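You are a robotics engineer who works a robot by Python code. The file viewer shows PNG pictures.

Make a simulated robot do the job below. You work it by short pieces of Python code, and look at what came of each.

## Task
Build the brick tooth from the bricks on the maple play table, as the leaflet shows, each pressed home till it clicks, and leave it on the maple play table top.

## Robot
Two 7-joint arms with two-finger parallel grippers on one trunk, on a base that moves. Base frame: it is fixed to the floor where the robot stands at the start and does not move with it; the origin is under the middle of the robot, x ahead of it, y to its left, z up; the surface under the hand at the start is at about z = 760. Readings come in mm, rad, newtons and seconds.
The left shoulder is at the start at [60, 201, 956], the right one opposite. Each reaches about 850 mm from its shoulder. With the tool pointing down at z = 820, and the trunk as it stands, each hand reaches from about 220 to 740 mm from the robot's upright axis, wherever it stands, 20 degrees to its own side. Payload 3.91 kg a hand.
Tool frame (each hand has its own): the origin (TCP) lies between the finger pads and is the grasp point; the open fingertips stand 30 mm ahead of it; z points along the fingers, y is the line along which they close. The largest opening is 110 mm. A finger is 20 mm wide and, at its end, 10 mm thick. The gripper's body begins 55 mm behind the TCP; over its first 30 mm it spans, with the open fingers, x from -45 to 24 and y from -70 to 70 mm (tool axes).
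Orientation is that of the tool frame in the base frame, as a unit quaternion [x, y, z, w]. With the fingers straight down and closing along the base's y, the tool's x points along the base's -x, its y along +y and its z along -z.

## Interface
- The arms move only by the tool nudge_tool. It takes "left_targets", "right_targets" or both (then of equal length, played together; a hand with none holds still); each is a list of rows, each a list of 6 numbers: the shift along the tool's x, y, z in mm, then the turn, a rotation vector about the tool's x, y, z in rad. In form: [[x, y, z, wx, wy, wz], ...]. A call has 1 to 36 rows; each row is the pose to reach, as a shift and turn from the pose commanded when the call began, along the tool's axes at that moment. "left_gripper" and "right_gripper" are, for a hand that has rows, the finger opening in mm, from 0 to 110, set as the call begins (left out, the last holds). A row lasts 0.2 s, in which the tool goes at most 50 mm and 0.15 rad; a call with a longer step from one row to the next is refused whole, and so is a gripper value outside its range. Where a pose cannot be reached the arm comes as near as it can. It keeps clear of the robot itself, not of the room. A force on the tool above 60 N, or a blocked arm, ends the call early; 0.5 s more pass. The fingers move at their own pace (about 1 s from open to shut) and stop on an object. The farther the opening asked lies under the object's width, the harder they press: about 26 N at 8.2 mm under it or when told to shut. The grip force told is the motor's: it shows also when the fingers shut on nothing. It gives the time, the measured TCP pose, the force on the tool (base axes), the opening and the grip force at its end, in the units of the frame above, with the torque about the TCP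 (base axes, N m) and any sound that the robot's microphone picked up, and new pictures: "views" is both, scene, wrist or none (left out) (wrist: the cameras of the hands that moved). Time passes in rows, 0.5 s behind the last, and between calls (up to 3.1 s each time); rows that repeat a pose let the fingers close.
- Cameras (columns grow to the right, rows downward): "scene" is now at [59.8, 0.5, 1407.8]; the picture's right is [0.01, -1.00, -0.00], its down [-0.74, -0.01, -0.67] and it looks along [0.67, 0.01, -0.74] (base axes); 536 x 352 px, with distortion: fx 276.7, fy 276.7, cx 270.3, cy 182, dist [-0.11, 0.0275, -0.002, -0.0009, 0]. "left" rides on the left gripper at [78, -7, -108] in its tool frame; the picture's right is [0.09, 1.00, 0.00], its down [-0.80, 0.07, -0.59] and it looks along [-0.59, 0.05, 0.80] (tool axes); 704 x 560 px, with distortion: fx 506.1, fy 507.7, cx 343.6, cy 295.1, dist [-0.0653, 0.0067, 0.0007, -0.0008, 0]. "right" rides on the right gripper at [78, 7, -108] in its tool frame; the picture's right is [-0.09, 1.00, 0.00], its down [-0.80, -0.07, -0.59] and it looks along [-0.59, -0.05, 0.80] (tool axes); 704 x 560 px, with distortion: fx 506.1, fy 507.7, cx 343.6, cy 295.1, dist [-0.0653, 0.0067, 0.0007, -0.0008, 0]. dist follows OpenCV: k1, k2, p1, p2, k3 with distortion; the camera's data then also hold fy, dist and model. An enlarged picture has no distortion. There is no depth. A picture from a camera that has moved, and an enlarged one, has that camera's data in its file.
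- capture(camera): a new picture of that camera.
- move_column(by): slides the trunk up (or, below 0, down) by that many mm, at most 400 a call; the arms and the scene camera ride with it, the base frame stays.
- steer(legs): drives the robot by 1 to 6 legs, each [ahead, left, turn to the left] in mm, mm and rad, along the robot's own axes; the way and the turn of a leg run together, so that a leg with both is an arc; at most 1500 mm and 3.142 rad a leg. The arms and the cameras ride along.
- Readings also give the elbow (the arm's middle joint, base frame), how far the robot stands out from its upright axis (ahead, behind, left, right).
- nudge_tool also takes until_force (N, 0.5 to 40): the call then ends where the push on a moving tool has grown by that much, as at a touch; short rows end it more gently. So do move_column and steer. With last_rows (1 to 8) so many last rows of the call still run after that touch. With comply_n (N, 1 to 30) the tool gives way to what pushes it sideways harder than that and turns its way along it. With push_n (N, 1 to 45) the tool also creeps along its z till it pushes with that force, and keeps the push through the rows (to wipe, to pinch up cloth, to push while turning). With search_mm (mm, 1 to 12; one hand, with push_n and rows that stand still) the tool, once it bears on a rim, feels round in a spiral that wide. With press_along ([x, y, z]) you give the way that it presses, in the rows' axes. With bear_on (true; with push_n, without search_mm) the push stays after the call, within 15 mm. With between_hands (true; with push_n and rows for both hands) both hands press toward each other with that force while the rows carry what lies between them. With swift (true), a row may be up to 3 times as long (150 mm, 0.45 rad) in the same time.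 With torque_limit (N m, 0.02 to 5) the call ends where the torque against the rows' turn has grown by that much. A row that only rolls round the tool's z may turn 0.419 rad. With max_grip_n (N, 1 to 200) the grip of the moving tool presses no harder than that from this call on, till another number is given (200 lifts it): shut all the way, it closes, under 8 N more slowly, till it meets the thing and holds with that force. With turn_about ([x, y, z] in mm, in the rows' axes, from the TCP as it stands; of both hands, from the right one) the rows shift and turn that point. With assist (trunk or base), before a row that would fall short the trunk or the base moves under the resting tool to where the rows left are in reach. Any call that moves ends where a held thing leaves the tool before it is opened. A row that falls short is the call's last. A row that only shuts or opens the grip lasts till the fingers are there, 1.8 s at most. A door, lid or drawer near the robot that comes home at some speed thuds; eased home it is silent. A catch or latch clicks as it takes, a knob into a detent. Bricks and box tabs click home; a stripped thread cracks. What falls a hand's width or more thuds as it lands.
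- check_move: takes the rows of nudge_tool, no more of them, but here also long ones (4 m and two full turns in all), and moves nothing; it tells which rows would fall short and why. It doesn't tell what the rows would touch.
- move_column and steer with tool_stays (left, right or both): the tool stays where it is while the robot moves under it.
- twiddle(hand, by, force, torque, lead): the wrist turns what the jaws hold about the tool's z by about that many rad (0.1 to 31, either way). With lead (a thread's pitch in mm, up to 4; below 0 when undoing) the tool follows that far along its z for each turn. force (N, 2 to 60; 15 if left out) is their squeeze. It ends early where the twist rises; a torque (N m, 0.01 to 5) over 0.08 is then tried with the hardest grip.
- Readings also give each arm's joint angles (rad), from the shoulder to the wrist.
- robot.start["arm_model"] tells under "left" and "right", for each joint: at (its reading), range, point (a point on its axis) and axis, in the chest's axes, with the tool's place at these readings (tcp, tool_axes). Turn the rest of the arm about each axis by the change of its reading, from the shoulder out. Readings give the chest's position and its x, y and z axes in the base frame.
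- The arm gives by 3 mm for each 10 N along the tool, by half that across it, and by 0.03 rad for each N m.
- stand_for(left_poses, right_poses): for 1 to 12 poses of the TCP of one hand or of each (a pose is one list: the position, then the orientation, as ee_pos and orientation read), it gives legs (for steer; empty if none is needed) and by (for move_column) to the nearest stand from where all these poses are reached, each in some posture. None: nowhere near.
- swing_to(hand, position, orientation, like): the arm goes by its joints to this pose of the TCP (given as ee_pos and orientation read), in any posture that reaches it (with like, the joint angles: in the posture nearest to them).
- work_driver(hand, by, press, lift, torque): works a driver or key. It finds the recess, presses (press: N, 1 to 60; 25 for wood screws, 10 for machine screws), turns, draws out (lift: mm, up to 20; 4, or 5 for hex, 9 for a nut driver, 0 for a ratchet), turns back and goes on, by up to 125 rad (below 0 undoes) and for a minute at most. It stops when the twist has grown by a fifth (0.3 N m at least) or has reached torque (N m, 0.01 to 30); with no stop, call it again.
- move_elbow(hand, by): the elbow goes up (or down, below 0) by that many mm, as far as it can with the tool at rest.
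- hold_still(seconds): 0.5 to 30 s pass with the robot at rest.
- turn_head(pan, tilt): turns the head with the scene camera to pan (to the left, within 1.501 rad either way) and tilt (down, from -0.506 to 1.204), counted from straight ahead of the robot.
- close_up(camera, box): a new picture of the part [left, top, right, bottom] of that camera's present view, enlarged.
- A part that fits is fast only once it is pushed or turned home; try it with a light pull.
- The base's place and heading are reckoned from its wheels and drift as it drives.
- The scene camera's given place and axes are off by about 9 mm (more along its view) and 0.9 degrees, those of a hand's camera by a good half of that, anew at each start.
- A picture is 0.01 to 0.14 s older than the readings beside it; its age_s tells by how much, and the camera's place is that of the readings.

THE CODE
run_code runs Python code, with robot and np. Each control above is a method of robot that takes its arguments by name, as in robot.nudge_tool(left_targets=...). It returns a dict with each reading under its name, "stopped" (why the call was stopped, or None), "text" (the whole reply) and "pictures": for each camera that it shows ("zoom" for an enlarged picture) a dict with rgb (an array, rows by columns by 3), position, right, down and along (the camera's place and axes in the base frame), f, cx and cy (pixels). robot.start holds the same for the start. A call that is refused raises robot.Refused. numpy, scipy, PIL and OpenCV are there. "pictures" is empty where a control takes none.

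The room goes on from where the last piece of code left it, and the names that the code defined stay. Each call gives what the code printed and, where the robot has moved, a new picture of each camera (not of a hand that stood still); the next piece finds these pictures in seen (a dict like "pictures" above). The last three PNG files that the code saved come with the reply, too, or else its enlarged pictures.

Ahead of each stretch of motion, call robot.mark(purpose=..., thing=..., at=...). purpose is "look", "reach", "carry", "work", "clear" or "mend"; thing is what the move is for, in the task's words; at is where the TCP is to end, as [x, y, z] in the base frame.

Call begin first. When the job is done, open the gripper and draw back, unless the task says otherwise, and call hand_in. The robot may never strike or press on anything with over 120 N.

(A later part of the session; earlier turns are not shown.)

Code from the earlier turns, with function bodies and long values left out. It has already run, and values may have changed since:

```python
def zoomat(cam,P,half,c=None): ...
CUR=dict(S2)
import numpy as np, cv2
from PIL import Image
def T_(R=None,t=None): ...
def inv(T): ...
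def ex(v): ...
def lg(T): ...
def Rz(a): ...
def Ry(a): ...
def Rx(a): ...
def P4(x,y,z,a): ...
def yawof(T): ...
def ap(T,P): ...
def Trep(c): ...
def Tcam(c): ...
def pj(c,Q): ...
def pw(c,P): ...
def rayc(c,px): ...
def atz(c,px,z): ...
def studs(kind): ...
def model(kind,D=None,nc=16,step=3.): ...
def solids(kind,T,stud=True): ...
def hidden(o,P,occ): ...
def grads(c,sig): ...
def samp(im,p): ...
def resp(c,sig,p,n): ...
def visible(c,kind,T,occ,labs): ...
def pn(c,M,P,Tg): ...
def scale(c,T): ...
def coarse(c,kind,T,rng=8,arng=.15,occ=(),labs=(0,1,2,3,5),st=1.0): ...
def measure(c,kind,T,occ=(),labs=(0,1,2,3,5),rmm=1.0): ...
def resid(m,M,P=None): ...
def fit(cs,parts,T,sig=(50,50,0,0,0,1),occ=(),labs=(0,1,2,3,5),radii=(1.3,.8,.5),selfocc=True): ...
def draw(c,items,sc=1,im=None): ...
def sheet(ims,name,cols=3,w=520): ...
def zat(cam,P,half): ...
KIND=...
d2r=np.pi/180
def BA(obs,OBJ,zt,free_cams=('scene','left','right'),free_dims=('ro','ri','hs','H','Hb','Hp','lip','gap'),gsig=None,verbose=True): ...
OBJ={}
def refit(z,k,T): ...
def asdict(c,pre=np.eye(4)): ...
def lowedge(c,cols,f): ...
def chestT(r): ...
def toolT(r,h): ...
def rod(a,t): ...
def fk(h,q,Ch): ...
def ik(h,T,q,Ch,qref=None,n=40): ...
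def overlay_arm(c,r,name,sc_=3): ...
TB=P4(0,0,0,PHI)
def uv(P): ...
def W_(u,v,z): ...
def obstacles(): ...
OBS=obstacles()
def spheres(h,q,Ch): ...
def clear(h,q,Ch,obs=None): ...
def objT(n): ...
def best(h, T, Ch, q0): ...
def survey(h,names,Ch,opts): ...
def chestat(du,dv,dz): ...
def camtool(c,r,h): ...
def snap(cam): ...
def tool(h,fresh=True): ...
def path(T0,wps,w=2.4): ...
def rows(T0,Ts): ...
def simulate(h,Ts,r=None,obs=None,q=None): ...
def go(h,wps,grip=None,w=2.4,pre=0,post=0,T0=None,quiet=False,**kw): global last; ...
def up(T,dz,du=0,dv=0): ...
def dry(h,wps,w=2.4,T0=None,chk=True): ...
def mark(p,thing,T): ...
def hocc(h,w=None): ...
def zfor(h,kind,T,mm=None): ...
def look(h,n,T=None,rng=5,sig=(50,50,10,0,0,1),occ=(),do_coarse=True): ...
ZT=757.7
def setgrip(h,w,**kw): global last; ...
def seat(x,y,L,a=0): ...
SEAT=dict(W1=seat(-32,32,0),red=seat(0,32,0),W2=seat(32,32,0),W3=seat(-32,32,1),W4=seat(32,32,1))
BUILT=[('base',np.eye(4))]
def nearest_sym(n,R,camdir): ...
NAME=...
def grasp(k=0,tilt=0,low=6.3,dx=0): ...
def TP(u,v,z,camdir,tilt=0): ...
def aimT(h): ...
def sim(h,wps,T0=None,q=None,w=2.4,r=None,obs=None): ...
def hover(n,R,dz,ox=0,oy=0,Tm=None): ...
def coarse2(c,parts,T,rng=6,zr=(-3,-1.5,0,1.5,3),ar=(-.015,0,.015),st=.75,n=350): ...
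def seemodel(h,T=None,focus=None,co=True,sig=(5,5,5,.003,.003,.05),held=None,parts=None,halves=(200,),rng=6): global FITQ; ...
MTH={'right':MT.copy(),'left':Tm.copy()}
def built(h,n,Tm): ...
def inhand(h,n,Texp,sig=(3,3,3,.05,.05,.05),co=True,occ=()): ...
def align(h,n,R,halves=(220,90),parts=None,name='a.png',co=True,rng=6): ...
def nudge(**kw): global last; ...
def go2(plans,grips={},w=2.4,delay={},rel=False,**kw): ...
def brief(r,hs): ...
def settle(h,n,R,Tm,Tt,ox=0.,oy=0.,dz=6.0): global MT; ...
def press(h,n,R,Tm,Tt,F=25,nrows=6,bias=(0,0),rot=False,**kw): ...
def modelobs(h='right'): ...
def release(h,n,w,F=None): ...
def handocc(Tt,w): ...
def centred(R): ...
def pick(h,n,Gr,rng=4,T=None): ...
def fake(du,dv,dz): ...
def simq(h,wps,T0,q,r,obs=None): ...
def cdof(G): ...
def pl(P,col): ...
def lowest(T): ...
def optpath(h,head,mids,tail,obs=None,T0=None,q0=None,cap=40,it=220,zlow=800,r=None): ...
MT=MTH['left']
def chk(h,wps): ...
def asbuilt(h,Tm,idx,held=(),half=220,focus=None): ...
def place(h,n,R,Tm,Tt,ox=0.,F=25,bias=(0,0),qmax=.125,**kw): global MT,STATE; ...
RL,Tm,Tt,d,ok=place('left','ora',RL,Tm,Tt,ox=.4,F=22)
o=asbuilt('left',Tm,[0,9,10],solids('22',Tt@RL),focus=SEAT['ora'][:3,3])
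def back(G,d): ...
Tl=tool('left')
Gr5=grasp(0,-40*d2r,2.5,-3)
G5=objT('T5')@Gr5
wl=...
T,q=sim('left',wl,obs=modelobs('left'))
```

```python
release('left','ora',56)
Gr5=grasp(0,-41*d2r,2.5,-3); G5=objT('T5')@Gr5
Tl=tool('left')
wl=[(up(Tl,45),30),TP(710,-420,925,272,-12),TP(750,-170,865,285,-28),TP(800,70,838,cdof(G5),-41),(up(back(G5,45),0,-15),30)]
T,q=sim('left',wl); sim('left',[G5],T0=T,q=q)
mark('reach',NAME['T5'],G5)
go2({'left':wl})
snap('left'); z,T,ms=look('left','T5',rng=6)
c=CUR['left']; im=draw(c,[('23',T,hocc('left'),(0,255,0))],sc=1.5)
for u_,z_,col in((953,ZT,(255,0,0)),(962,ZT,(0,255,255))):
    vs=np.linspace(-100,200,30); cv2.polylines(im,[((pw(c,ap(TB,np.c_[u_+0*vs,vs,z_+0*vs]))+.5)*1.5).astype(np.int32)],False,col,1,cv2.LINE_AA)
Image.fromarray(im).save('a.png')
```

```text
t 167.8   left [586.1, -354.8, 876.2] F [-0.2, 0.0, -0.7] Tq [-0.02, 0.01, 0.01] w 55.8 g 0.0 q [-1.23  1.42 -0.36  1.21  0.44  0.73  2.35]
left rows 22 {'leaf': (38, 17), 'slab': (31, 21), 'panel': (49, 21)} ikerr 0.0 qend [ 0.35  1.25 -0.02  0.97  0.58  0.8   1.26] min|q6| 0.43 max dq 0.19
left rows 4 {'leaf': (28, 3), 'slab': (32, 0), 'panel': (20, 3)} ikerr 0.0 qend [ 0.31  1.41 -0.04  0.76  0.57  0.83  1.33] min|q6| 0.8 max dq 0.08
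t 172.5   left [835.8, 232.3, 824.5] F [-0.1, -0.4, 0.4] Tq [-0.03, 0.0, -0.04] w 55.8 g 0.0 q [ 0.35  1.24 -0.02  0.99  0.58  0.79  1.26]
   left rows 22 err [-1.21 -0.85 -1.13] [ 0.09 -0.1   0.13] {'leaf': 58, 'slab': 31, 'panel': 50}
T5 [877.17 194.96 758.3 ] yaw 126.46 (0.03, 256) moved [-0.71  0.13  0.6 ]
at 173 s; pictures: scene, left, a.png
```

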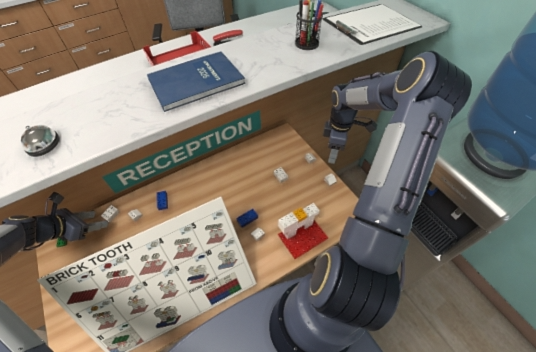

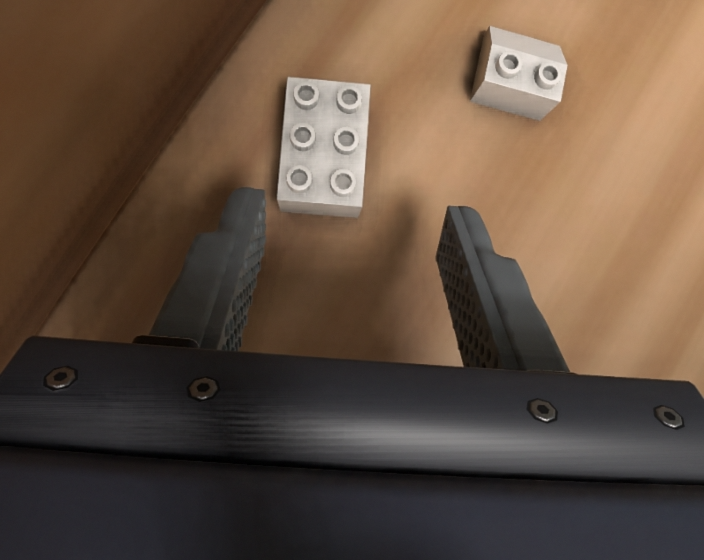

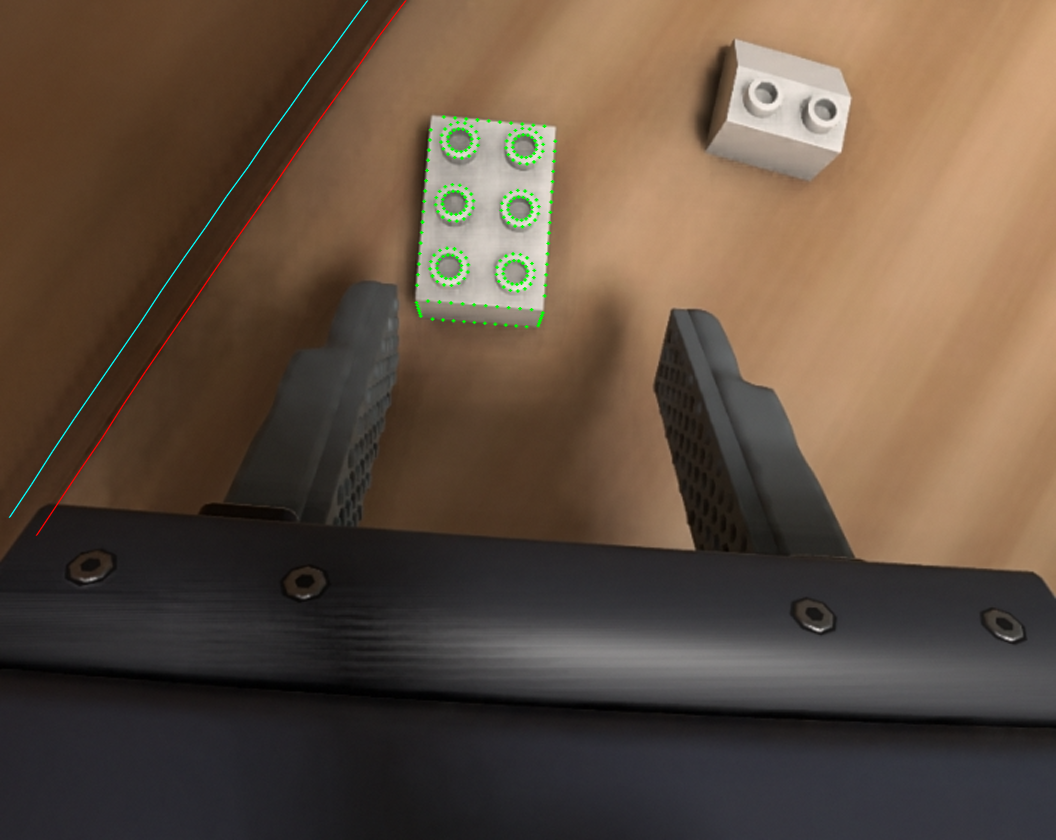

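```python
z,T4_,ms=look('left','S4',rng=4); OBJ['S4']=np.array([T4_[0,3],T4_[1,3],yawof(T4_)])
RL=pick('left','T5',Gr5,rng=4)
MT=MTH['left']; RL=nearest_sym('T5',RL,270); T0=tool('left')
print('tip',ap(inv(MT),ap(hover('T5',RL,0),[0,0,31.8])))
wl=optpath('left',[(up(T0,35,-28,22),25)],[(790,50,840,296,-41),(765,-200,860,280,-41),(725,-420,915,270,-41)],[hover('T5',RL,40,10,30),(hover('T5',RL,14,8),20)],obs=modelobs('left'),it=300)
sim('left',wl,obs=modelobs('left')); chk('left',wl)
Image.fromarray(CUR['left']['rgb'][::2,::2]).save('a.png')
```

```text
S4 [840.27 113.87 758.2 ] yaw -63.04 (0.044, 120) moved [-0.98  0.05  0.5 ]
T5 [877.17 194.96 758.31] yaw 126.46 (0.03, 256) moved [-0.72  0.14  0.61]
t 173.7   left [867.0, 208.4, 790.7] F [-1.4, -0.6, -0.4] Tq [0.02, -0.02, 0.0] w 55.8 g 0.2 q [ 0.31  1.4  -0.03  0.79  0.57  0.81  1.32]
   left rows 4 err [-0.09  1.33  1.37] [ 0.19 -0.09  0.11] {'leaf': 31, 'slab': 40, 'panel': 21}
in hand T5 off [ 0.84 -0.74 -0.71] [0.03 0.   0.06] (0.046, 265)
t 175.2   left [866.5, 208.4, 791.5] F [0.4, 0.1, -0.8] Tq [0.04, 0.0, 0.05] w 30.6 g 25.6 q [ 0.31  1.4  -0.03  0.78  0.57  0.82  1.32]
in hand T5 off [-0.93  0.    0.09] [-0.28 -0.04  0.07] (0.049, 235)
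in tool [-8.54  0.   37.19]
tip [42.9  32.05 92.88]
[[802.0, 75.0, 839.0, 295.0, -43.0], [758.0, -193.0, 862.0, 280.0, -40.0], [718.0, -431.0, 920.0, 268.0, -40.0]]
left rows 23 {'leaf': (34, 0), 'slab': (34, 1), 'panel': (24, 0), 'm4': (58, 22), 'm5': (58, 22), 'm6': (41, 22), 'm7': (49, 22), 'm8': (27, 21), 'm9': (35, 22), 'm10': (28, 20)} ikerr 0.0 qend [-0.8   1.35  0.19  1.45  0.69  0.1   1.7 ] min|q6| 0.1 max dq 0.17
check: every row is in reach
at 175 s; pictures: scene, left, a.png
```

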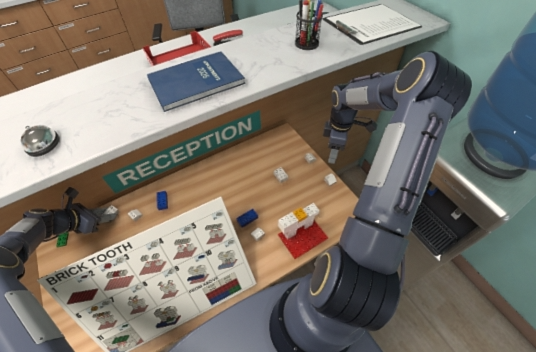

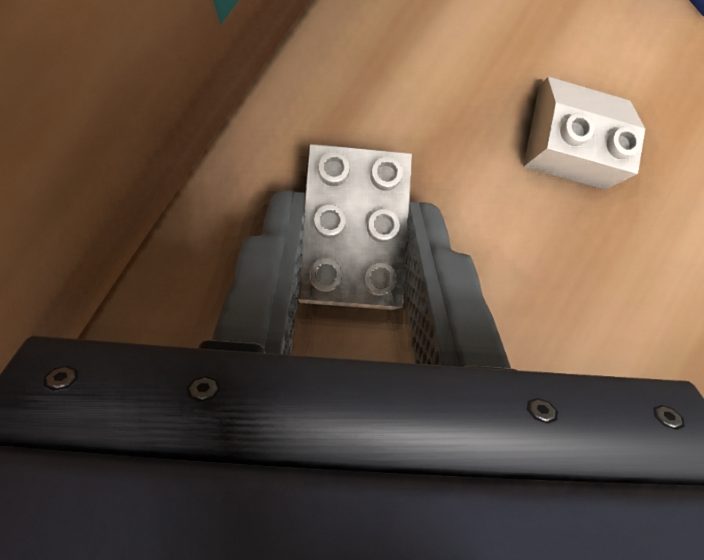

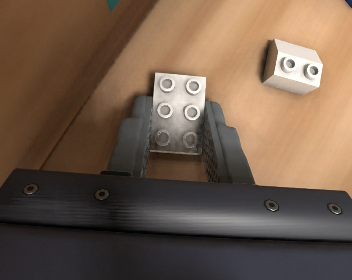

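```python
mark('carry',NAME['T5'],hover('T5',RL,0))
go2({'left':wl})
RL,Tm,Tt,d=align('left','T5',RL,rng=7)
```

```text
t 180.3   left [589.2, -390.3, 889.2] F [0.1, 0.1, 0.5] Tq [0.01, -0.01, -0.02] w 30.6 g 25.4 q [-0.79  1.35  0.2   1.46  0.71  0.1   1.67]
   left rows 23 err [1.29 0.58 2.94] [-0.27  0.29  0.1 ] {'leaf': 58}
model moved [ 4.1   0.42 -1.78] [ 0.04 -0.07 -0.03] (0.129, 178)
   POOR FIT
in hand T5 off [ 0.03 -0.01 -0.  ] [0.01 0.05 0.01] (0.041, 234)
brick vs seat (mm) [ 7.12 -1.09 14.41] deg [-0.16 -0.17 -0.22]
at 180 s; pictures: scene, left, a.png
```

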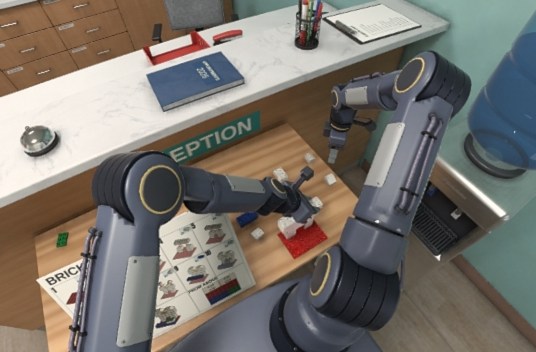

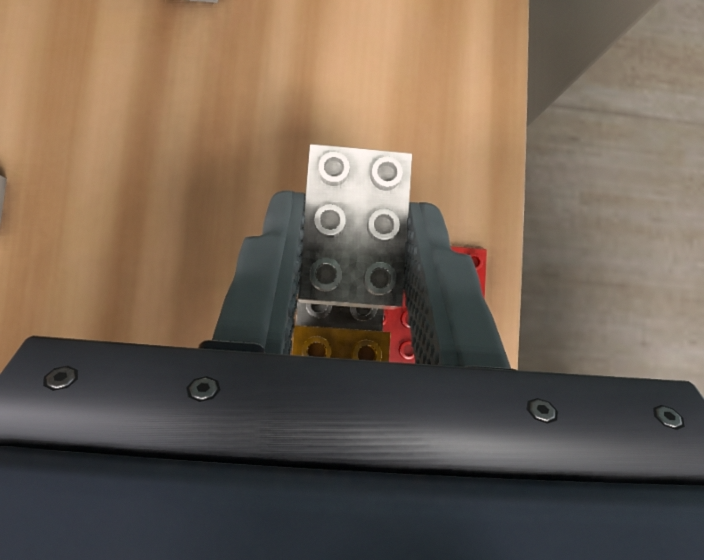

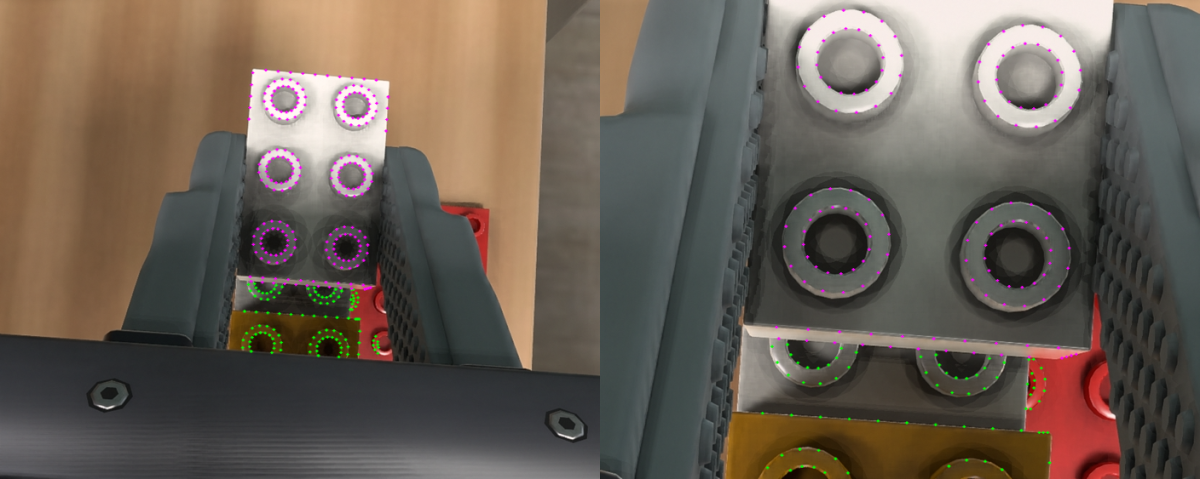

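```python
FOCUS={}
def align(h,n,R,halves=(220,90),parts=None,name='a.png',co=True,rng=6):
    Tt=tool(h); foc,halves,parts=FOCUS.get(n,(SEAT[n][:3,3],halves,parts))
    T,zs,ms=seemodel(h,focus=foc,held=solids(KIND[n],Tt@R),halves=halves,parts=parts,co=co,rng=rng)
    sol=[s for k,Tr in BUILT[1:] for s in solids(k,T@Tr,True)]
    R,zb,Tb=inhand(h,n,R,sig=(.5,.5,.5,.005,.005,.01),co=False,occ=sol)
    d=lg(inv(T@SEAT[n]@P4(0,0,0,-yawof(SEAT[n])))@Tb@P4(0,0,0,-yawof(SEAT[n]))); print('brick vs seat (mm)',d[:3],'deg',d[3:]/d2r)
    ims=[]; so=[s for k,Tr in BUILT[1:] for s in solids(k,T@Tr,False)]
    for z in zs:
        z2=dict(z); z2['occ']=hocc(h)
        im=draw(z,[(k,T@Tr,so,(0,255,0)) for k,Tr in (parts or BUILT)]); ims.append(draw(z2,[(KIND[n],Tb,sol,(255,0,255))],im=im))
    sheet(ims,name,2,650)
    return R,T,Tt,d
FOCUS['T5']=(np.array([16,32,102.]),(110,70),None)
MT=Tm
RL,Tm,Tt,d=align('left','T5',RL,rng=3)
o=asbuilt('left',Tm,[9,11],solids('23',Tt@RL),half=70,focus=[16,32,102])
for i in o: print(i,lg(inv(o[i]@inv(BUILT[i][1])@SEAT['T5'])@Tt@RL))
```

```text
model moved [-0.08  0.16  0.73] [ 0.05 -0.01 -0.11] (0.104, 218)
   POOR FIT
in hand T5 off [-0.  0. -0.] [0.01 0.02 0.  ] (0.041, 233)
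brick vs seat (mm) [ 7.16 -1.09 13.65] deg [-0.2  -0.14 -0.11]
9 24 [32. 32. 64.] [-0.19  0.03  0.23] [-0.   -0.    0.11] (0.119, 35)
11 22 [ 0.  32.  83.2] [0.03 0.03 0.12] [ 0.01  0.01 -0.11] (0.118, 59)
9 [ 7.35 -1.15 13.42 -0.   -0.   -0.  ]
11 [ 7.13 -1.02 13.54 -0.   -0.    0.  ]
at 180 s; pictures: a.png
```

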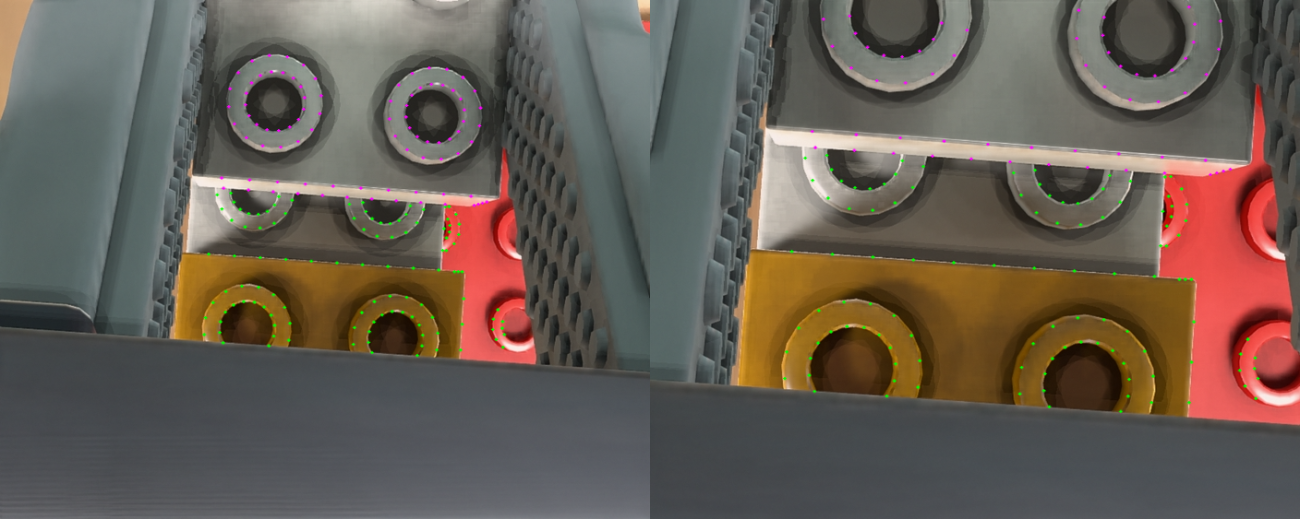

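```python
RL,Tm,Tt,d,ok=place('left','T5',RL,Tm,Tt,ox=.3,qmax=.16)
```

```text
t 181.3   left [588.7, -384.4, 881.2] F [0.6, -0.6, 0.6] Tq [-0.02, 0.01, 0.0] w 30.6 g 26.2 q [-0.76  1.36  0.22  1.48  0.7   0.06  1.65]
model moved [-1.31 -0.36  1.88] [ 0.04 -0.03 -0.2 ] (0.179, 156)
   POOR FIT
in hand T5 off [-0.02  0.01  0.06] [ 0.02 -0.    0.02] (0.051, 235)
brick vs seat (mm) [ 0.47 -0.23  4.75] deg [0.38 0.21 0.44]
Traceback (most recent call last):
  File "code82", line 2, in <module>
    RL,Tm,Tt,d,ok=place('left','T5',RL,Tm,Tt,ox=.3,qmax=.16)
                  ~~~~~^^^^^^^^^^^^^^^^^^^^^^^^^^^^^^^^^^^^^
  File "code76", line 7, in place
    assert FITQ<qmax and np.abs(d[:2]).max()<1.6 and np.abs(d[3:]).max()<.02,'look first'
           ^^^^^^^^^^^^^^^^^^^^^^^^^^^^^^^^^^^^^^^^^^^^^^^^^^^^^^^^^^^^^^^^^
AssertionError: look first
at 181 s; pictures: scene, left, a.png
```

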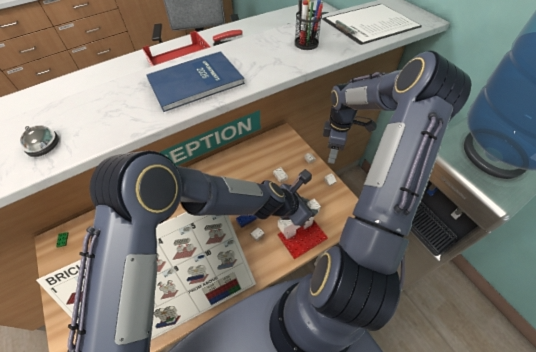

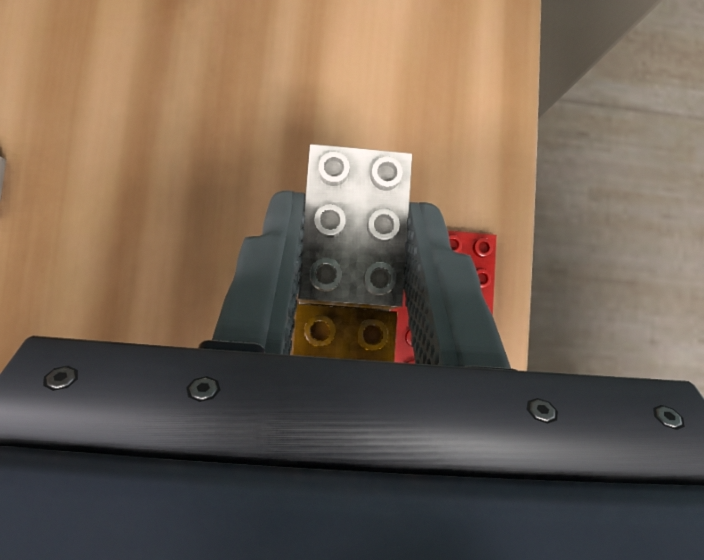

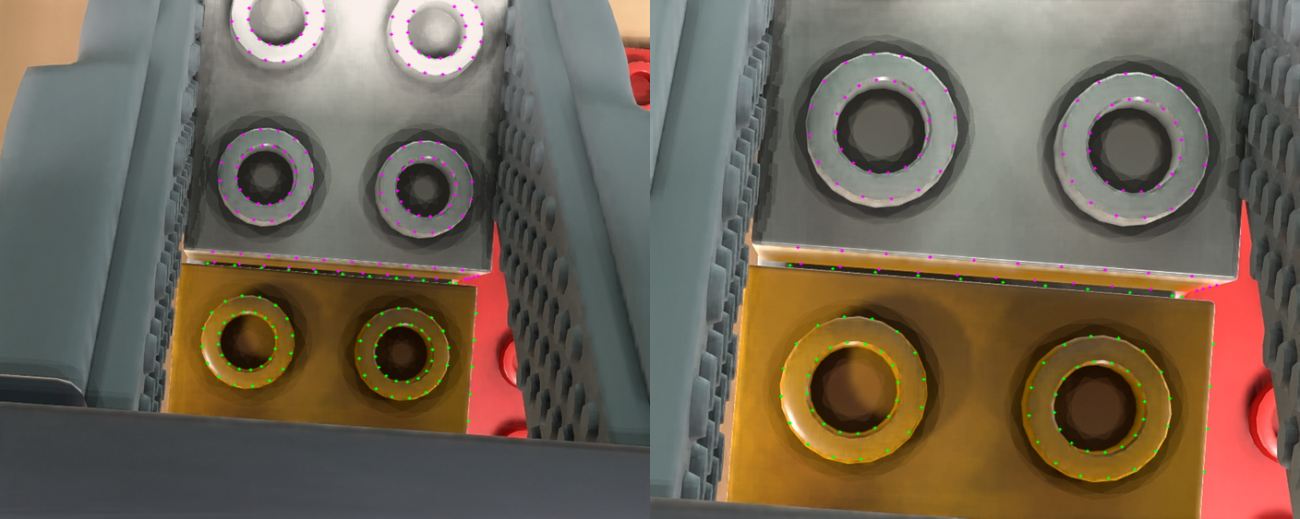

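```python
RL,Tm,Tt,d=STATE
ok=press('left','T5',RL,Tm,Tt,F=25,bias=(0,0))
MT=Tm; RL,Tm,Tt,d=align('left','T5',RL,rng=3); print(ok)
```

```text
t 182.6   left [588.9, -382.1, 873.8] F [-1.2, 1.4, 24.9] Tq [-0.12, 0.13, -0.03] w 30.6 g 25.8 q [-0.73  1.38  0.26  1.47  0.69  0.04  1.62]
  > heard: click
model moved [0.06 0.17 0.79] [-0.02  0.06 -0.05] (0.125, 153)
   POOR FIT
in hand T5 off [ 0.04  0.01 -0.1 ] [-0.05  0.17 -0.01] (0.048, 219)
brick vs seat (mm) [ 0.09  0.23 -1.06] deg [ 0.26 -0.45  0.48]
True
at 183 s; pictures: scene, left, a.png
```

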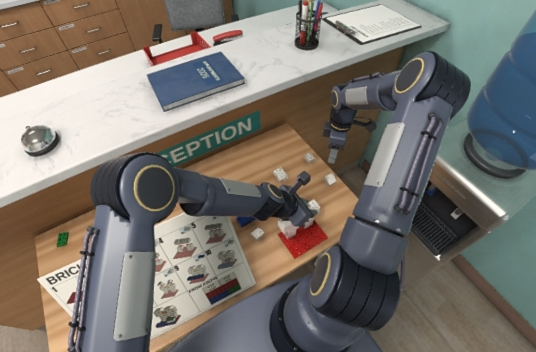

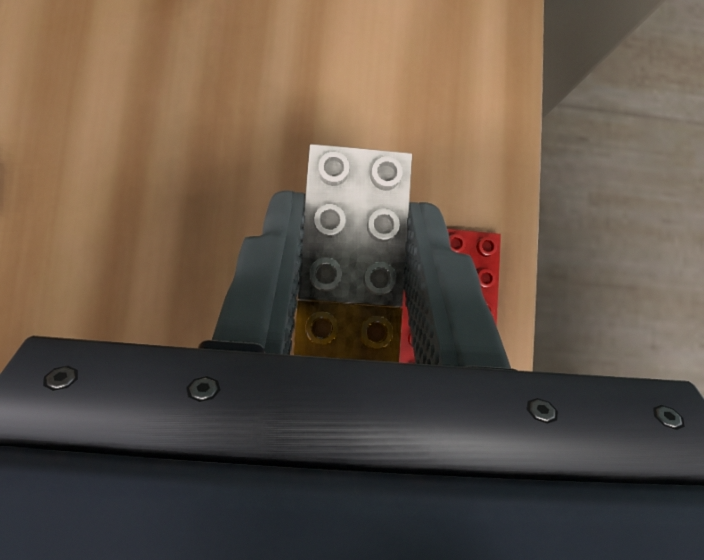

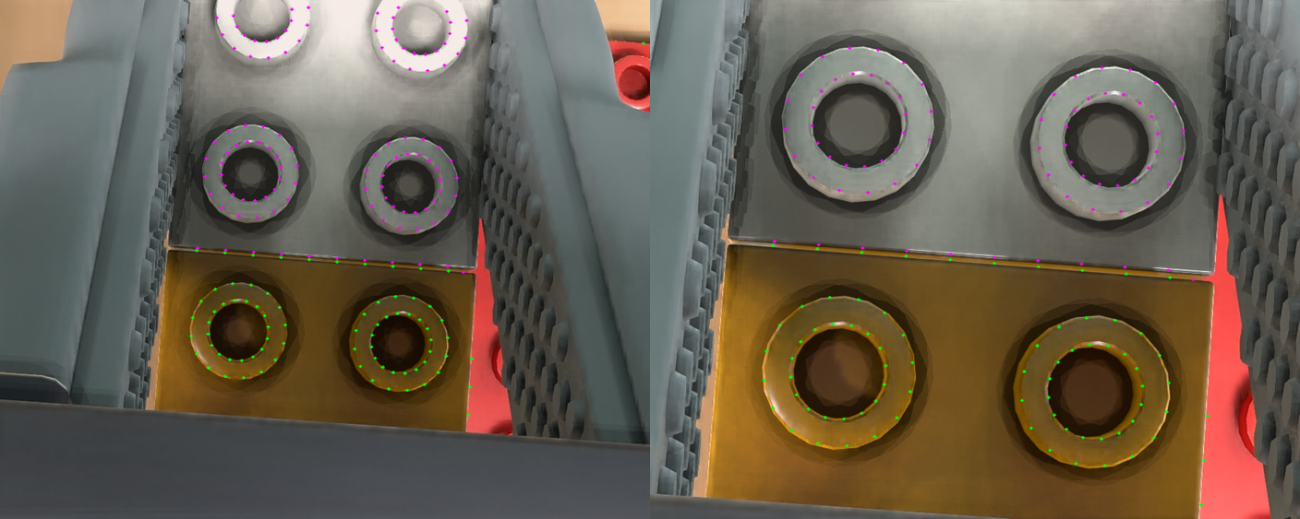

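```python
built('left','T5',T_(None,[0,0,-1])@Tm)
Tl=tool('left')
for tl in(-35,-38):
    Gr4=grasp(2,tl*d2r,2.8,-2); G4=objT('S4')@Gr4
    wl=[(up(Tl,45),30),TP(715,-430,925,270,-38),TP(760,-170,862,280,tl),TP(790,10,840,cdof(G4),tl),(up(back(G4,45),0,-15),30)]
    T,q=sim('left',wl,obs=modelobs('left')); sim('left',[G4],T0=T,q=q)
```

```text
left rows 20 {'leaf': (37, 3), 'slab': (24, 19), 'm2': (69, 0), 'm4': (52, 0), 'm5': (48, 0), 'm6': (35, 0), 'm7': (39, 0), 'm8': (24, 0), 'm9': (27, 0), 'm10': (25, 0), 'm11': (21, 1)} ikerr 0.0 qend [ 0.15  1.18 -0.12  1.19  0.59  0.72  1.23] min|q6| 0.06 max dq 0.15
left rows 4 {'leaf': (51, 3), 'slab': (25, 0), 'panel': (56, 3)} ikerr 0.0 qend [ 0.13  1.33 -0.13  1.02  0.59  0.73  1.27] min|q6| 0.72 max dq 0.06
left rows 20 {'leaf': (37, 3), 'slab': (32, 19), 'm2': (69, 0), 'm4': (52, 0), 'm5': (48, 0), 'm6': (35, 0), 'm7': (39, 0), 'm8': (24, 0), 'm9': (27, 0), 'm10': (25, 0), 'm11': (21, 1)} ikerr 0.0 qend [ 0.2   1.19 -0.07  1.19  0.61  0.73  1.18] min|q6| 0.06 max dq 0.15
left rows 4 {'leaf': (44, 3), 'slab': (33, 0), 'panel': (57, 3)} ikerr 0.0 qend [ 0.17  1.34 -0.08  1.02  0.61  0.74  1.22] min|q6| 0.73 max dq 0.06
at 183 s; pictures: none, as the robot has not moved
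```

```python
release('left','T5',56)
Tl=tool('left'); wl[0]=(up(Tl,45),30)
mark('reach',NAME['S4'],G4)
go2({'left':wl})
RL=pick('left','S4',Gr4,rng=5)
MT=MTH['left']; T0=tool('left')
print('tip',ap(inv(MT),ap(hover('S4',RL,0),[0,0,31.8])),cdof(hover('S4',RL,0)))
wl=optpath('left',[(up(T0,35,-25,15),25)],[(775,-170,855,280,-38),(725,-430,925,270,-38)],[hover('S4',RL,36,-8,30),(hover('S4',RL,15,0),20)],obs=modelobs('left'),it=250)
sim('left',wl,obs=modelobs('left')); chk('left',wl)
z=zfor('left','sl',T0@RL); Image.fromarray(draw(z,[('sl',T0@RL,[],(255,0,255))])).save('a.png')
```

```text
t 184.0   left [589.4, -383.7, 874.6] F [-0.4, 1.0, -0.2] Tq [0.0, -0.05, 0.0] w 56.0 g 0.0 q [-0.72  1.38  0.26  1.48  0.69  0.04  1.62]
t 188.4   left [801.7, 154.4, 824.9] F [0.4, 0.1, 0.1] Tq [0.01, -0.03, -0.03] w 56.0 g 0.1 q [ 0.21  1.19 -0.07  1.2   0.61  0.73  1.16]
   left rows 20 err [-3.38  1.95 -0.77] [-0.28  0.14  0.11] {'leaf': 54, 'slab': 34}
S4 [839.76 114.14 758.66] yaw -62.87 (0.028, 117) moved [-0.51  0.27  0.96]
t 189.5   left [834.1, 130.0, 791.2] F [1.0, -0.7, -0.3] Tq [0.0, -0.02, -0.01] w 56.0 g 0.0 q [ 0.17  1.33 -0.08  1.03  0.61  0.73  1.23]
   left rows 4 err [ 1.3  -1.66  0.56] [ 0.1  -0.38  0.02] {'leaf': 47, 'slab': 38, 'panel': 57}
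in hand S4 off [-0.24 -1.02 -0.14] [-0.03 -0.24 -0.01] (0.04, 129)
t 190.7   left [834.4, 129.8, 791.3] F [0.4, 0.4, 2.4] Tq [0.05, -0.01, 0.01] w 30.8 g 26.5 q [ 0.17  1.33 -0.08  1.03  0.61  0.73  1.22]
in hand S4 off [-0.28 -0.03  0.18] [ 0.03  0.06 -0.15] (0.046, 95)
in tool [-7.48  0.03 37.27]
tip [-13.45  32.05 111.31] 269.917908669344
[[769.0, -162.0, 841.0, 297.0, -40.0], [694.0, -468.0, 944.0, 285.0, -31.0]]
left rows 21 {'leaf': (34, 17), 'strut': (67, 6), 'slab': (35, 2), 'panel': (59, 0), 'm5': (59, 20), 'm6': (64, 20), 'm7': (42, 20), 'm8': (48, 20), 'm9': (27, 18), 'm10': (28, 19), 'm11': (44, 20)} ikerr 0.0 qend [-0.77  1.19  0.13  1.66  0.92  0.12  1.47] min|q6| 0.12 max dq 0.21
check: every row is in reach
at 191 s; pictures: scene, left, a.png
```

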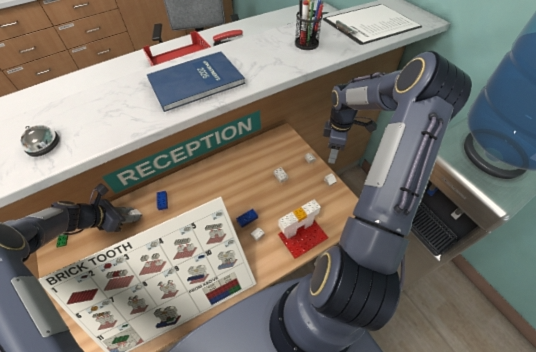

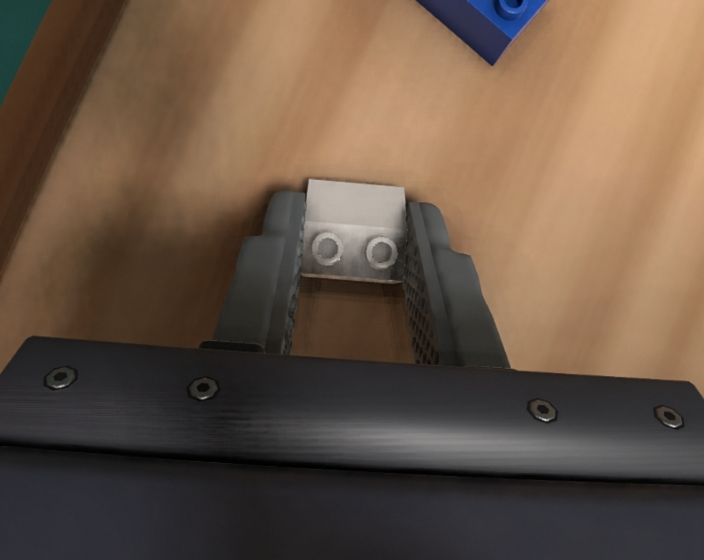

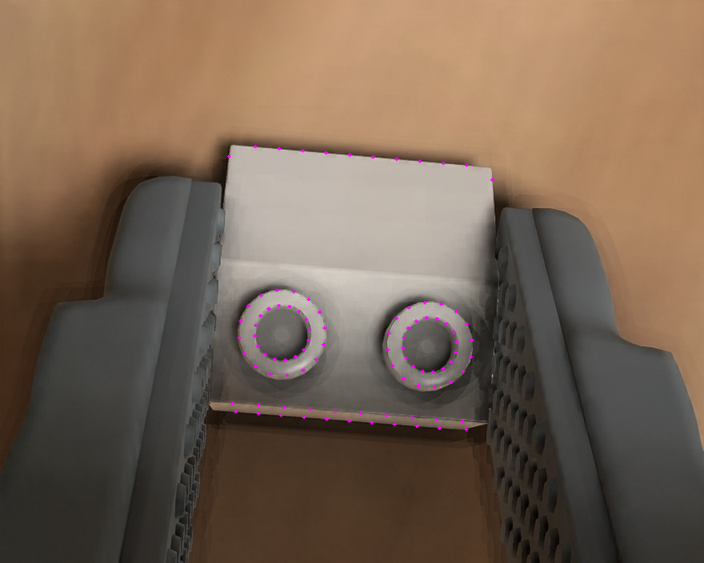

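```python
mark('carry',NAME['S4'],hover('S4',RL,0))
go2({'left':wl})
FOCUS['S4']=(np.array([8,32,102.]),(200,110),None)
RL,Tm,Tt,d=align('left','S4',RL,rng=7)
```

```text
t 195.3   left [581.1, -330.9, 909.8] F [0.5, -0.3, 0.2] Tq [0.01, 0.0, 0.02] w 30.8 g 25.8 q [-0.76  1.19  0.14  1.66  0.87  0.11  1.5 ]
   left rows 21 err [ 0.81 -0.99  1.04] [0.17 0.14 0.08] {'leaf': 44}
model moved [ 0.29  2.2  -1.46] [-0.04  0.04  0.45] (0.06, 1101)
in hand S4 off [ 0.14 -0.01  0.07] [ 0.   -0.01  0.01] (0.043, 97)
brick vs seat (mm) [ 1.36 -1.08 16.26] deg [ 0.23 -0.19 -0.4 ]
at 195 s; pictures: scene, left, a.png
```

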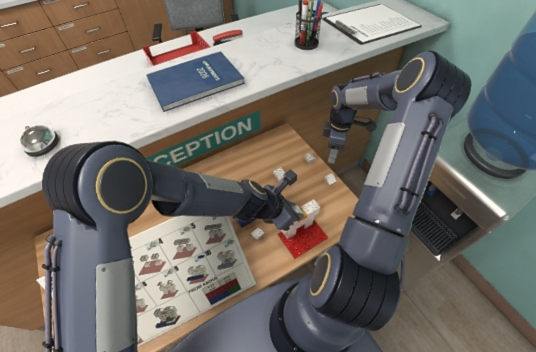

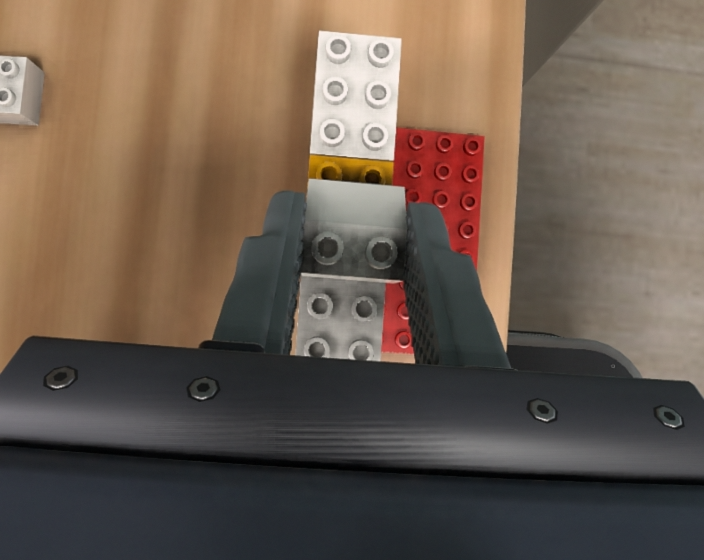

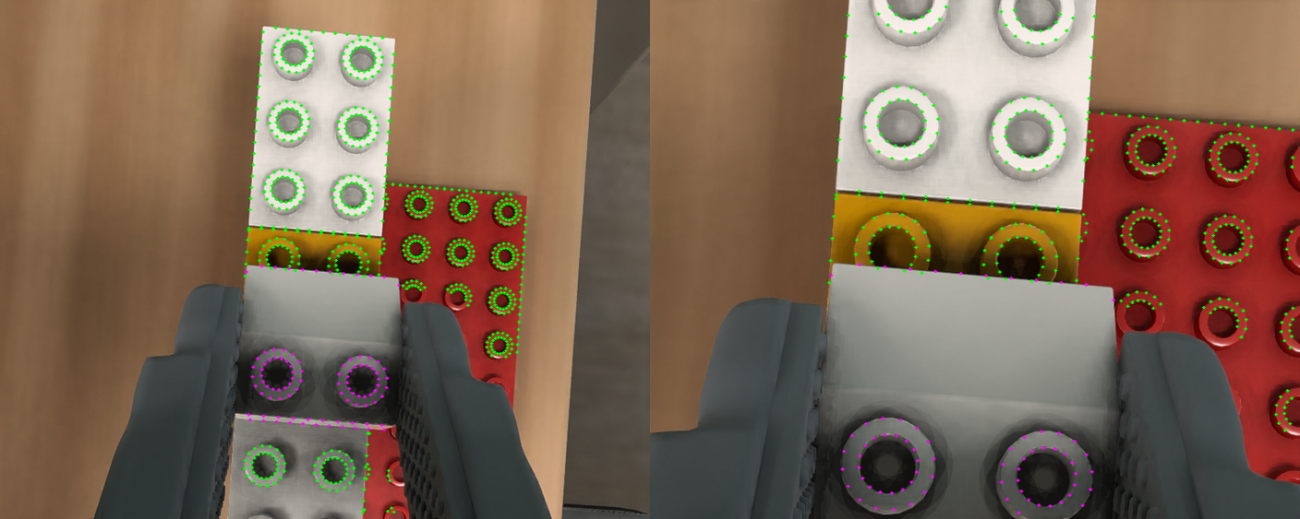

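```python
RL,Tm,Tt,d,ok=place('left','S4',RL,Tm,Tt,F=23)
```

```text
t 196.3   left [581.4, -328.5, 898.8] F [-0.8, 0.1, -0.4] Tq [0.03, -0.04, 0.01] w 30.8 g 26.2 q [-0.74  1.22  0.16  1.65  0.87  0.09  1.5 ]
model moved [ 0.36 -0.78 -0.07] [ 0.04 -0.01 -0.06] (0.054, 1128)
in hand S4 off [-0.    0.   -0.04] [-0.   -0.   -0.01] (0.033, 97)
brick vs seat (mm) [-0.15  0.06  5.  ] deg [-0.29  0.14  0.18]
t 197.6   left [581.2, -329.6, 894.8] F [-2.4, 2.9, 22.6] Tq [-0.1, -0.1, -0.02] w 30.8 g 26.4 q [-0.71  1.24  0.19  1.65  0.86  0.06  1.47]
  > heard: click
model moved [-0.43 -0.97  0.89] [-0.08  0.01  0.02] (0.053, 1148)
in hand S4 off [ 0.01 -0.03 -0.05] [0.02 0.08 0.04] (0.047, 97)
brick vs seat (mm) [0.09 0.02 0.48] deg [ 0.14 -0.38  0.12]
CLICK
at 198 s; pictures: scene, left, a.png
```

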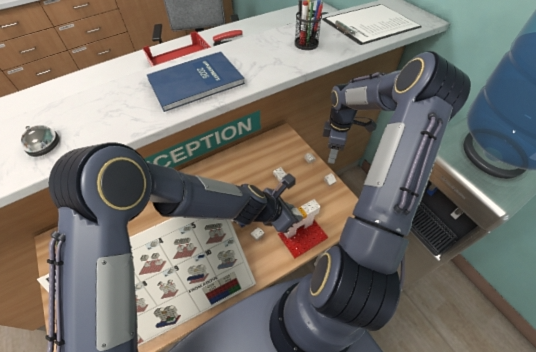

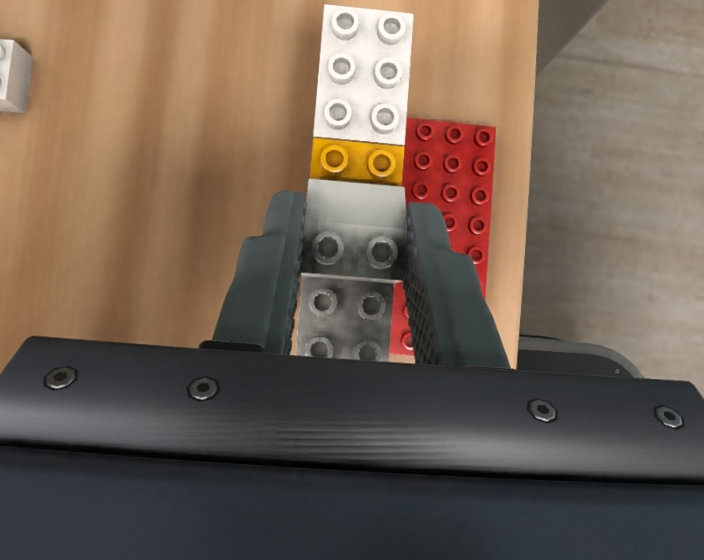

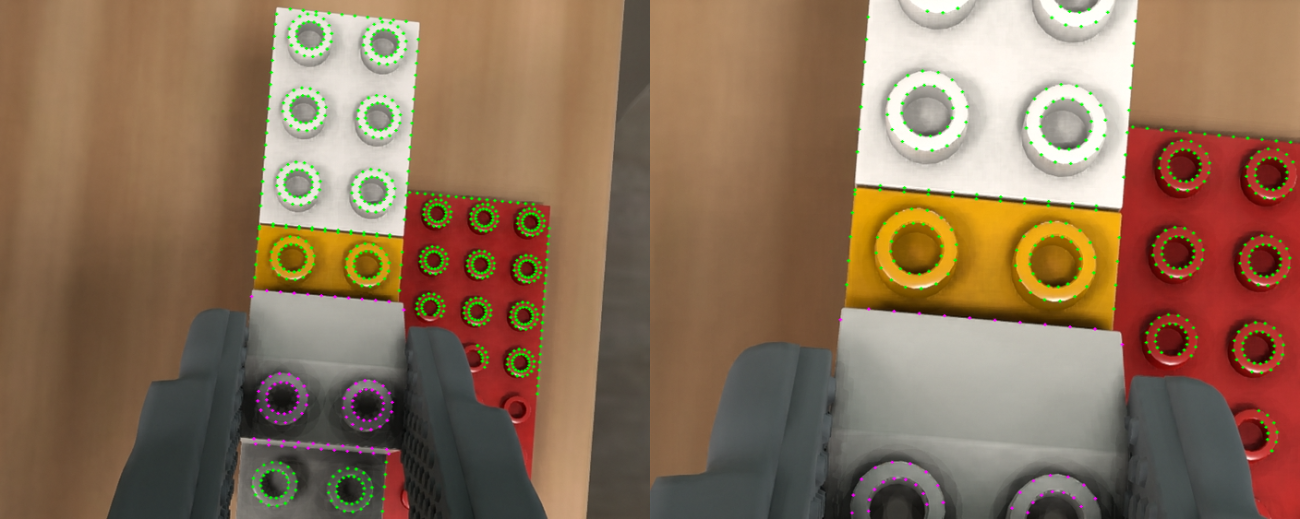

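```python
built('left','S4',Tm); MTH['right']=MTH['right']@P4(0,0,0,0)
HP=np.array([(x,y,z) for x in(-45,-28,-10,7,24) for y in(-70,-52,-35,0,35,52,70) for z in(-55,-70,-85)]+[(x,y,z) for x in(-45,0,35) for y in(-64,-48,0,48,64) for z in(-87,-100,-115)]+[(x,y,z) for x in(-10,10) for y in(-40,40) for z in (-30,0)],float)
def fullobs(h,front=()):
    o=dict(OBS); T=MTH[h]
    o['m_low']=(T,(-48,16,6),(48,48,64)); o['m_mid']=(T,(-64,16,64),(64,48,110)); o['m_top']=(T,(-56,16,110),(56,48,126))
    return o
Tl=tool('left')
for tl,dx in((-38,5),(-42,3)):
    GrB=grasp(2,tl*d2r,6.6,dx); GB=objT('B2')@GrB
    wl=[(up(Tl,45),30),TP(715,-440,935,280,-35),TP(775,-230,855,330,tl),(up(back(GB,25),25),30)]
    T,q=sim('left',wl,obs=modelobs('left')); T,q=sim('left',[GB],T0=T,q=q)
    R_=nearest_sym('B2',inv(GrB),270); H=hover('B2',R_,0,Tm=MTH['left']); print('tip',ap(inv(MTH['left']),ap(H,[0,0,31.8])))
    T,q=sim('left',[up(GB,45,-10),TP(770,-260,860,320,tl),TP(700,-470,950,275,tl),hover('B2',R_,150,25,0,MTH['left']),hover('B2',R_,60,-12,-10,MTH['left']),hover('B2',R_,14,-10,0,MTH['left'])],T0=T,q=q,obs=fullobs('left'))
    sim('left',[H],T0=T,q=q,obs=fullobs('left'))
print()
Tr=tool('right')
for tl in(-18,-24):
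    GrS=grasp(0,tl*d2r,3,-6); GS1=objT('S1')@GrS; print(cdof(GS1))
    w1=[TP(640,-400,900,190,tl),up(GS1,55,15,-10)]
    T,q=sim('right',w1,obs=modelobs()); T,q=sim('right',[GS1],T0=T,q=q,obs=modelobs())
    H=hover('S1',inv(GrS),0,Tm=MTH['right']); print(cdof(H),'tip',ap(inv(MTH['right']),ap(H,[0,0,31.8])))
    sim('right',[up(GS1,60,25,-10),TP(600,-440,945,230,tl),up(H,35,10,-8),H],T0=T,q=q,obs=modelobs())
```

```text
left rows 19 {'leaf': (15, 12), 'slab': (46, 7), 'm7': (55, 0), 'm8': (68, 0), 'm9': (38, 0), 'm10': (45, 0), 'm11': (63, 0), 'm12': (27, 0)} ikerr 0.0 qend [-0.13  1.18  0.05  1.55  0.83 -0.31  1.98] min|q6| 0.07 max dq 0.18
left rows 4 {'leaf': (21, 3), 'slab': (64, 0)} ikerr 0.0 qend [-0.09  1.32  0.07  1.42  0.78 -0.31  1.99] min|q6| 0.31 max dq 0.05
tip [-37.   -32.    19.16]
left rows 22 {'leaf': (19, 20), 'slab': (49, 6), 'm_low': (12, 21), 'm_mid': (7, 21), 'm_top': (15, 18)} ikerr 0.0 qend [-0.42  1.5   0.5   1.81  0.64 -0.37  1.37] min|q6| 0.02 max dq 0.2
left rows 3 {'leaf': (23, 0), 'm_low': (7, 2), 'm_mid': (7, 2), 'm_top': (16, 2)} ikerr 0.0 qend [-0.43  1.55  0.5   1.76  0.63 -0.36  1.37] min|q6| 0.36 max dq 0.02
left rows 19 {'leaf': (6, 12), 'slab': (46, 7), 'm7': (55, 0), 'm8': (68, 0), 'm9': (38, 0), 'm10': (45, 0), 'm11': (63, 0), 'm12': (27, 0)} ikerr 0.0 qend [ 0.02  1.22  0.25  1.59  0.68 -0.46  1.95] min|q6| 0.04 max dq 0.22
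left rows 4 {'leaf': (9, 3), 'slab': (67, 0)} ikerr 0.0 qend [ 0.04  1.35  0.25  1.45  0.63 -0.45  1.96] min|q6| 0.45 max dq 0.05
tip [-35.   -32.    19.69]
left rows 22 {'leaf': (11, 0), 'slab': (52, 10), 'm_low': (12, 21), 'm_mid': (7, 21), 'm_top': (15, 18)} ikerr 0.0 qend [-0.3   1.57  0.58  1.83  0.53 -0.42  1.34] min|q6| 0.0 max dq 0.19
left rows 3 {'leaf': (19, 0), 'm_low': (7, 2), 'm_mid': (8, 0), 'm_top': (21, 2)} ikerr 0.0 qend [-0.31  1.62  0.57  1.78  0.52 -0.42  1.33] min|q6| 0.42 max dq 0.02

188.95488507108092
right rows 10 {'leaf': (24, 9), 'm3': (68, 9), 'm5': (58, 9), 'm7': (49, 9), 'm9': (49, 9), 'm10': (67, 8), 'm12': (59, 9)} ikerr 0.0 qend [ 0.06  0.91  0.02  1.82 -0.57  0.82  0.34] min|q6| 0.82 max dq 0.24
right rows 4 {'leaf': (25, 0), 'm0': (44, 3), 'm1': (67, 3), 'm3': (42, 3), 'm5': (43, 3), 'm6': (67, 3), 'm7': (40, 2), 'm8': (62, 3), 'm9': (39, 3), 'm10': (51, 3), 'm12': (44, 3)} ikerr 0.0 qend [ 0.05  1.06 -0.03  1.81 -0.62  0.68  0.41] min|q6| 0.68 max dq 0.05
270.0730906168924 tip [ 22.    32.   108.49]
right rows 15 {'leaf': (30, 1), 'm0': (48, 0), 'm3': (45, 0), 'm5': (45, 0), 'm7': (41, 0), 'm8': (53, 14), 'm9': (41, 14), 'm10': (37, 14), 'm11': (39, 14), 'm12': (25, 14)} ikerr 0.0 qend [ 0.23  0.56  0.01  2.3  -1.42  0.66 -0.46] min|q6| 0.66 max dq 0.14
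188.95488507108092
right rows 10 {'leaf': (34, 9), 'slab': (61, 6), 'm5': (61, 9), 'm7': (53, 9), 'm9': (52, 9), 'm12': (62, 9)} ikerr 0.0 qend [ 0.07  0.97  0.03  1.72 -0.53  0.96  0.3 ] min|q6| 0.88 max dq 0.24
right rows 4 {'leaf': (35, 0), 'm0': (47, 3), 'm3': (46, 3), 'm5': (46, 3), 'm7': (43, 2), 'm8': (69, 3), 'm9': (48, 1), 'm10': (59, 3), 'm12': (54, 3)} ikerr 0.0 qend [ 0.07  1.1   0.    1.72 -0.57  0.83  0.35] min|q6| 0.83 max dq 0.05
270.08588972461007 tip [ 22.    32.   109.47]
right rows 15 {'leaf': (37, 2), 'm0': (51, 0), 'm3': (48, 0), 'm5': (48, 0), 'm7': (44, 0), 'm8': (52, 14), 'm9': (39, 14), 'm10': (36, 14), 'm11': (39, 14), 'm12': (25, 14)} ikerr 0.0 qend [ 0.15  0.62 -0.01  2.3  -1.49  0.76 -0.32] min|q6| 0.76 max dq 0.13
at 198 s; pictures: none, as the robot has not moved
```

```python
GrB=grasp(2,-38*d2r,6.6,5); GB=objT('B2')@GrB
HB=up(GB,42,0)
wl=optpath('left',[(up(Tl,45),30)],[(720,-440,935,280,-30),(790,-230,850,330,-28)],[(HB,30)],obs=modelobs('left'),it=260)
T,q=sim('left',wl,obs=modelobs('left')); sim('left',[GB],T0=T,q=q); chk('left',wl)
GrS=grasp(0,-22*d2r,3,-5); GS1=objT('S1')@GrS
w1=[TP(640,-420,900,195,-20),up(GS1,52,15,-8)]
sim('right',w1,obs=modelobs()); chk('right',w1)
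```

```text
[[713.0, -416.0, 923.0, 283.0, -29.0], [788.0, -218.0, 843.0, 323.0, -26.0]]
left rows 17 {'leaf': (37, 16), 'slab': (40, 9), 'm7': (55, 0), 'm8': (68, 0), 'm9': (38, 0), 'm10': (46, 0), 'm11': (64, 0), 'm12': (27, 0)} ikerr 0.0 qend [-0.18  1.21 -0.    1.48  0.89 -0.25  1.96] min|q6| 0.04 max dq 0.2
left rows 4 {'leaf': (21, 3), 'slab': (67, 0)} ikerr 0.0 qend [-0.1   1.32  0.07  1.42  0.78 -0.31  1.99] min|q6| 0.26 max dq 0.04
check: every row is in reach
right rows 10 {'leaf': (31, 9), 'm5': (60, 9), 'm7': (52, 9), 'm9': (52, 9), 'm12': (62, 8)} ikerr 0.0 qend [ 0.06  0.96  0.03  1.75 -0.54  0.91  0.32] min|q6| 0.87 max dq 0.23
check: right hand would fall short: row 9, 10 (row 9: the arm would meet the other arm; short by 14.0 mm and 0.017 rad; the last pose is in reach with the trunk moved by -100.0 mm; with assist the robot looks for a place from which the rows are in reach)
at 198 s; pictures: scene
```

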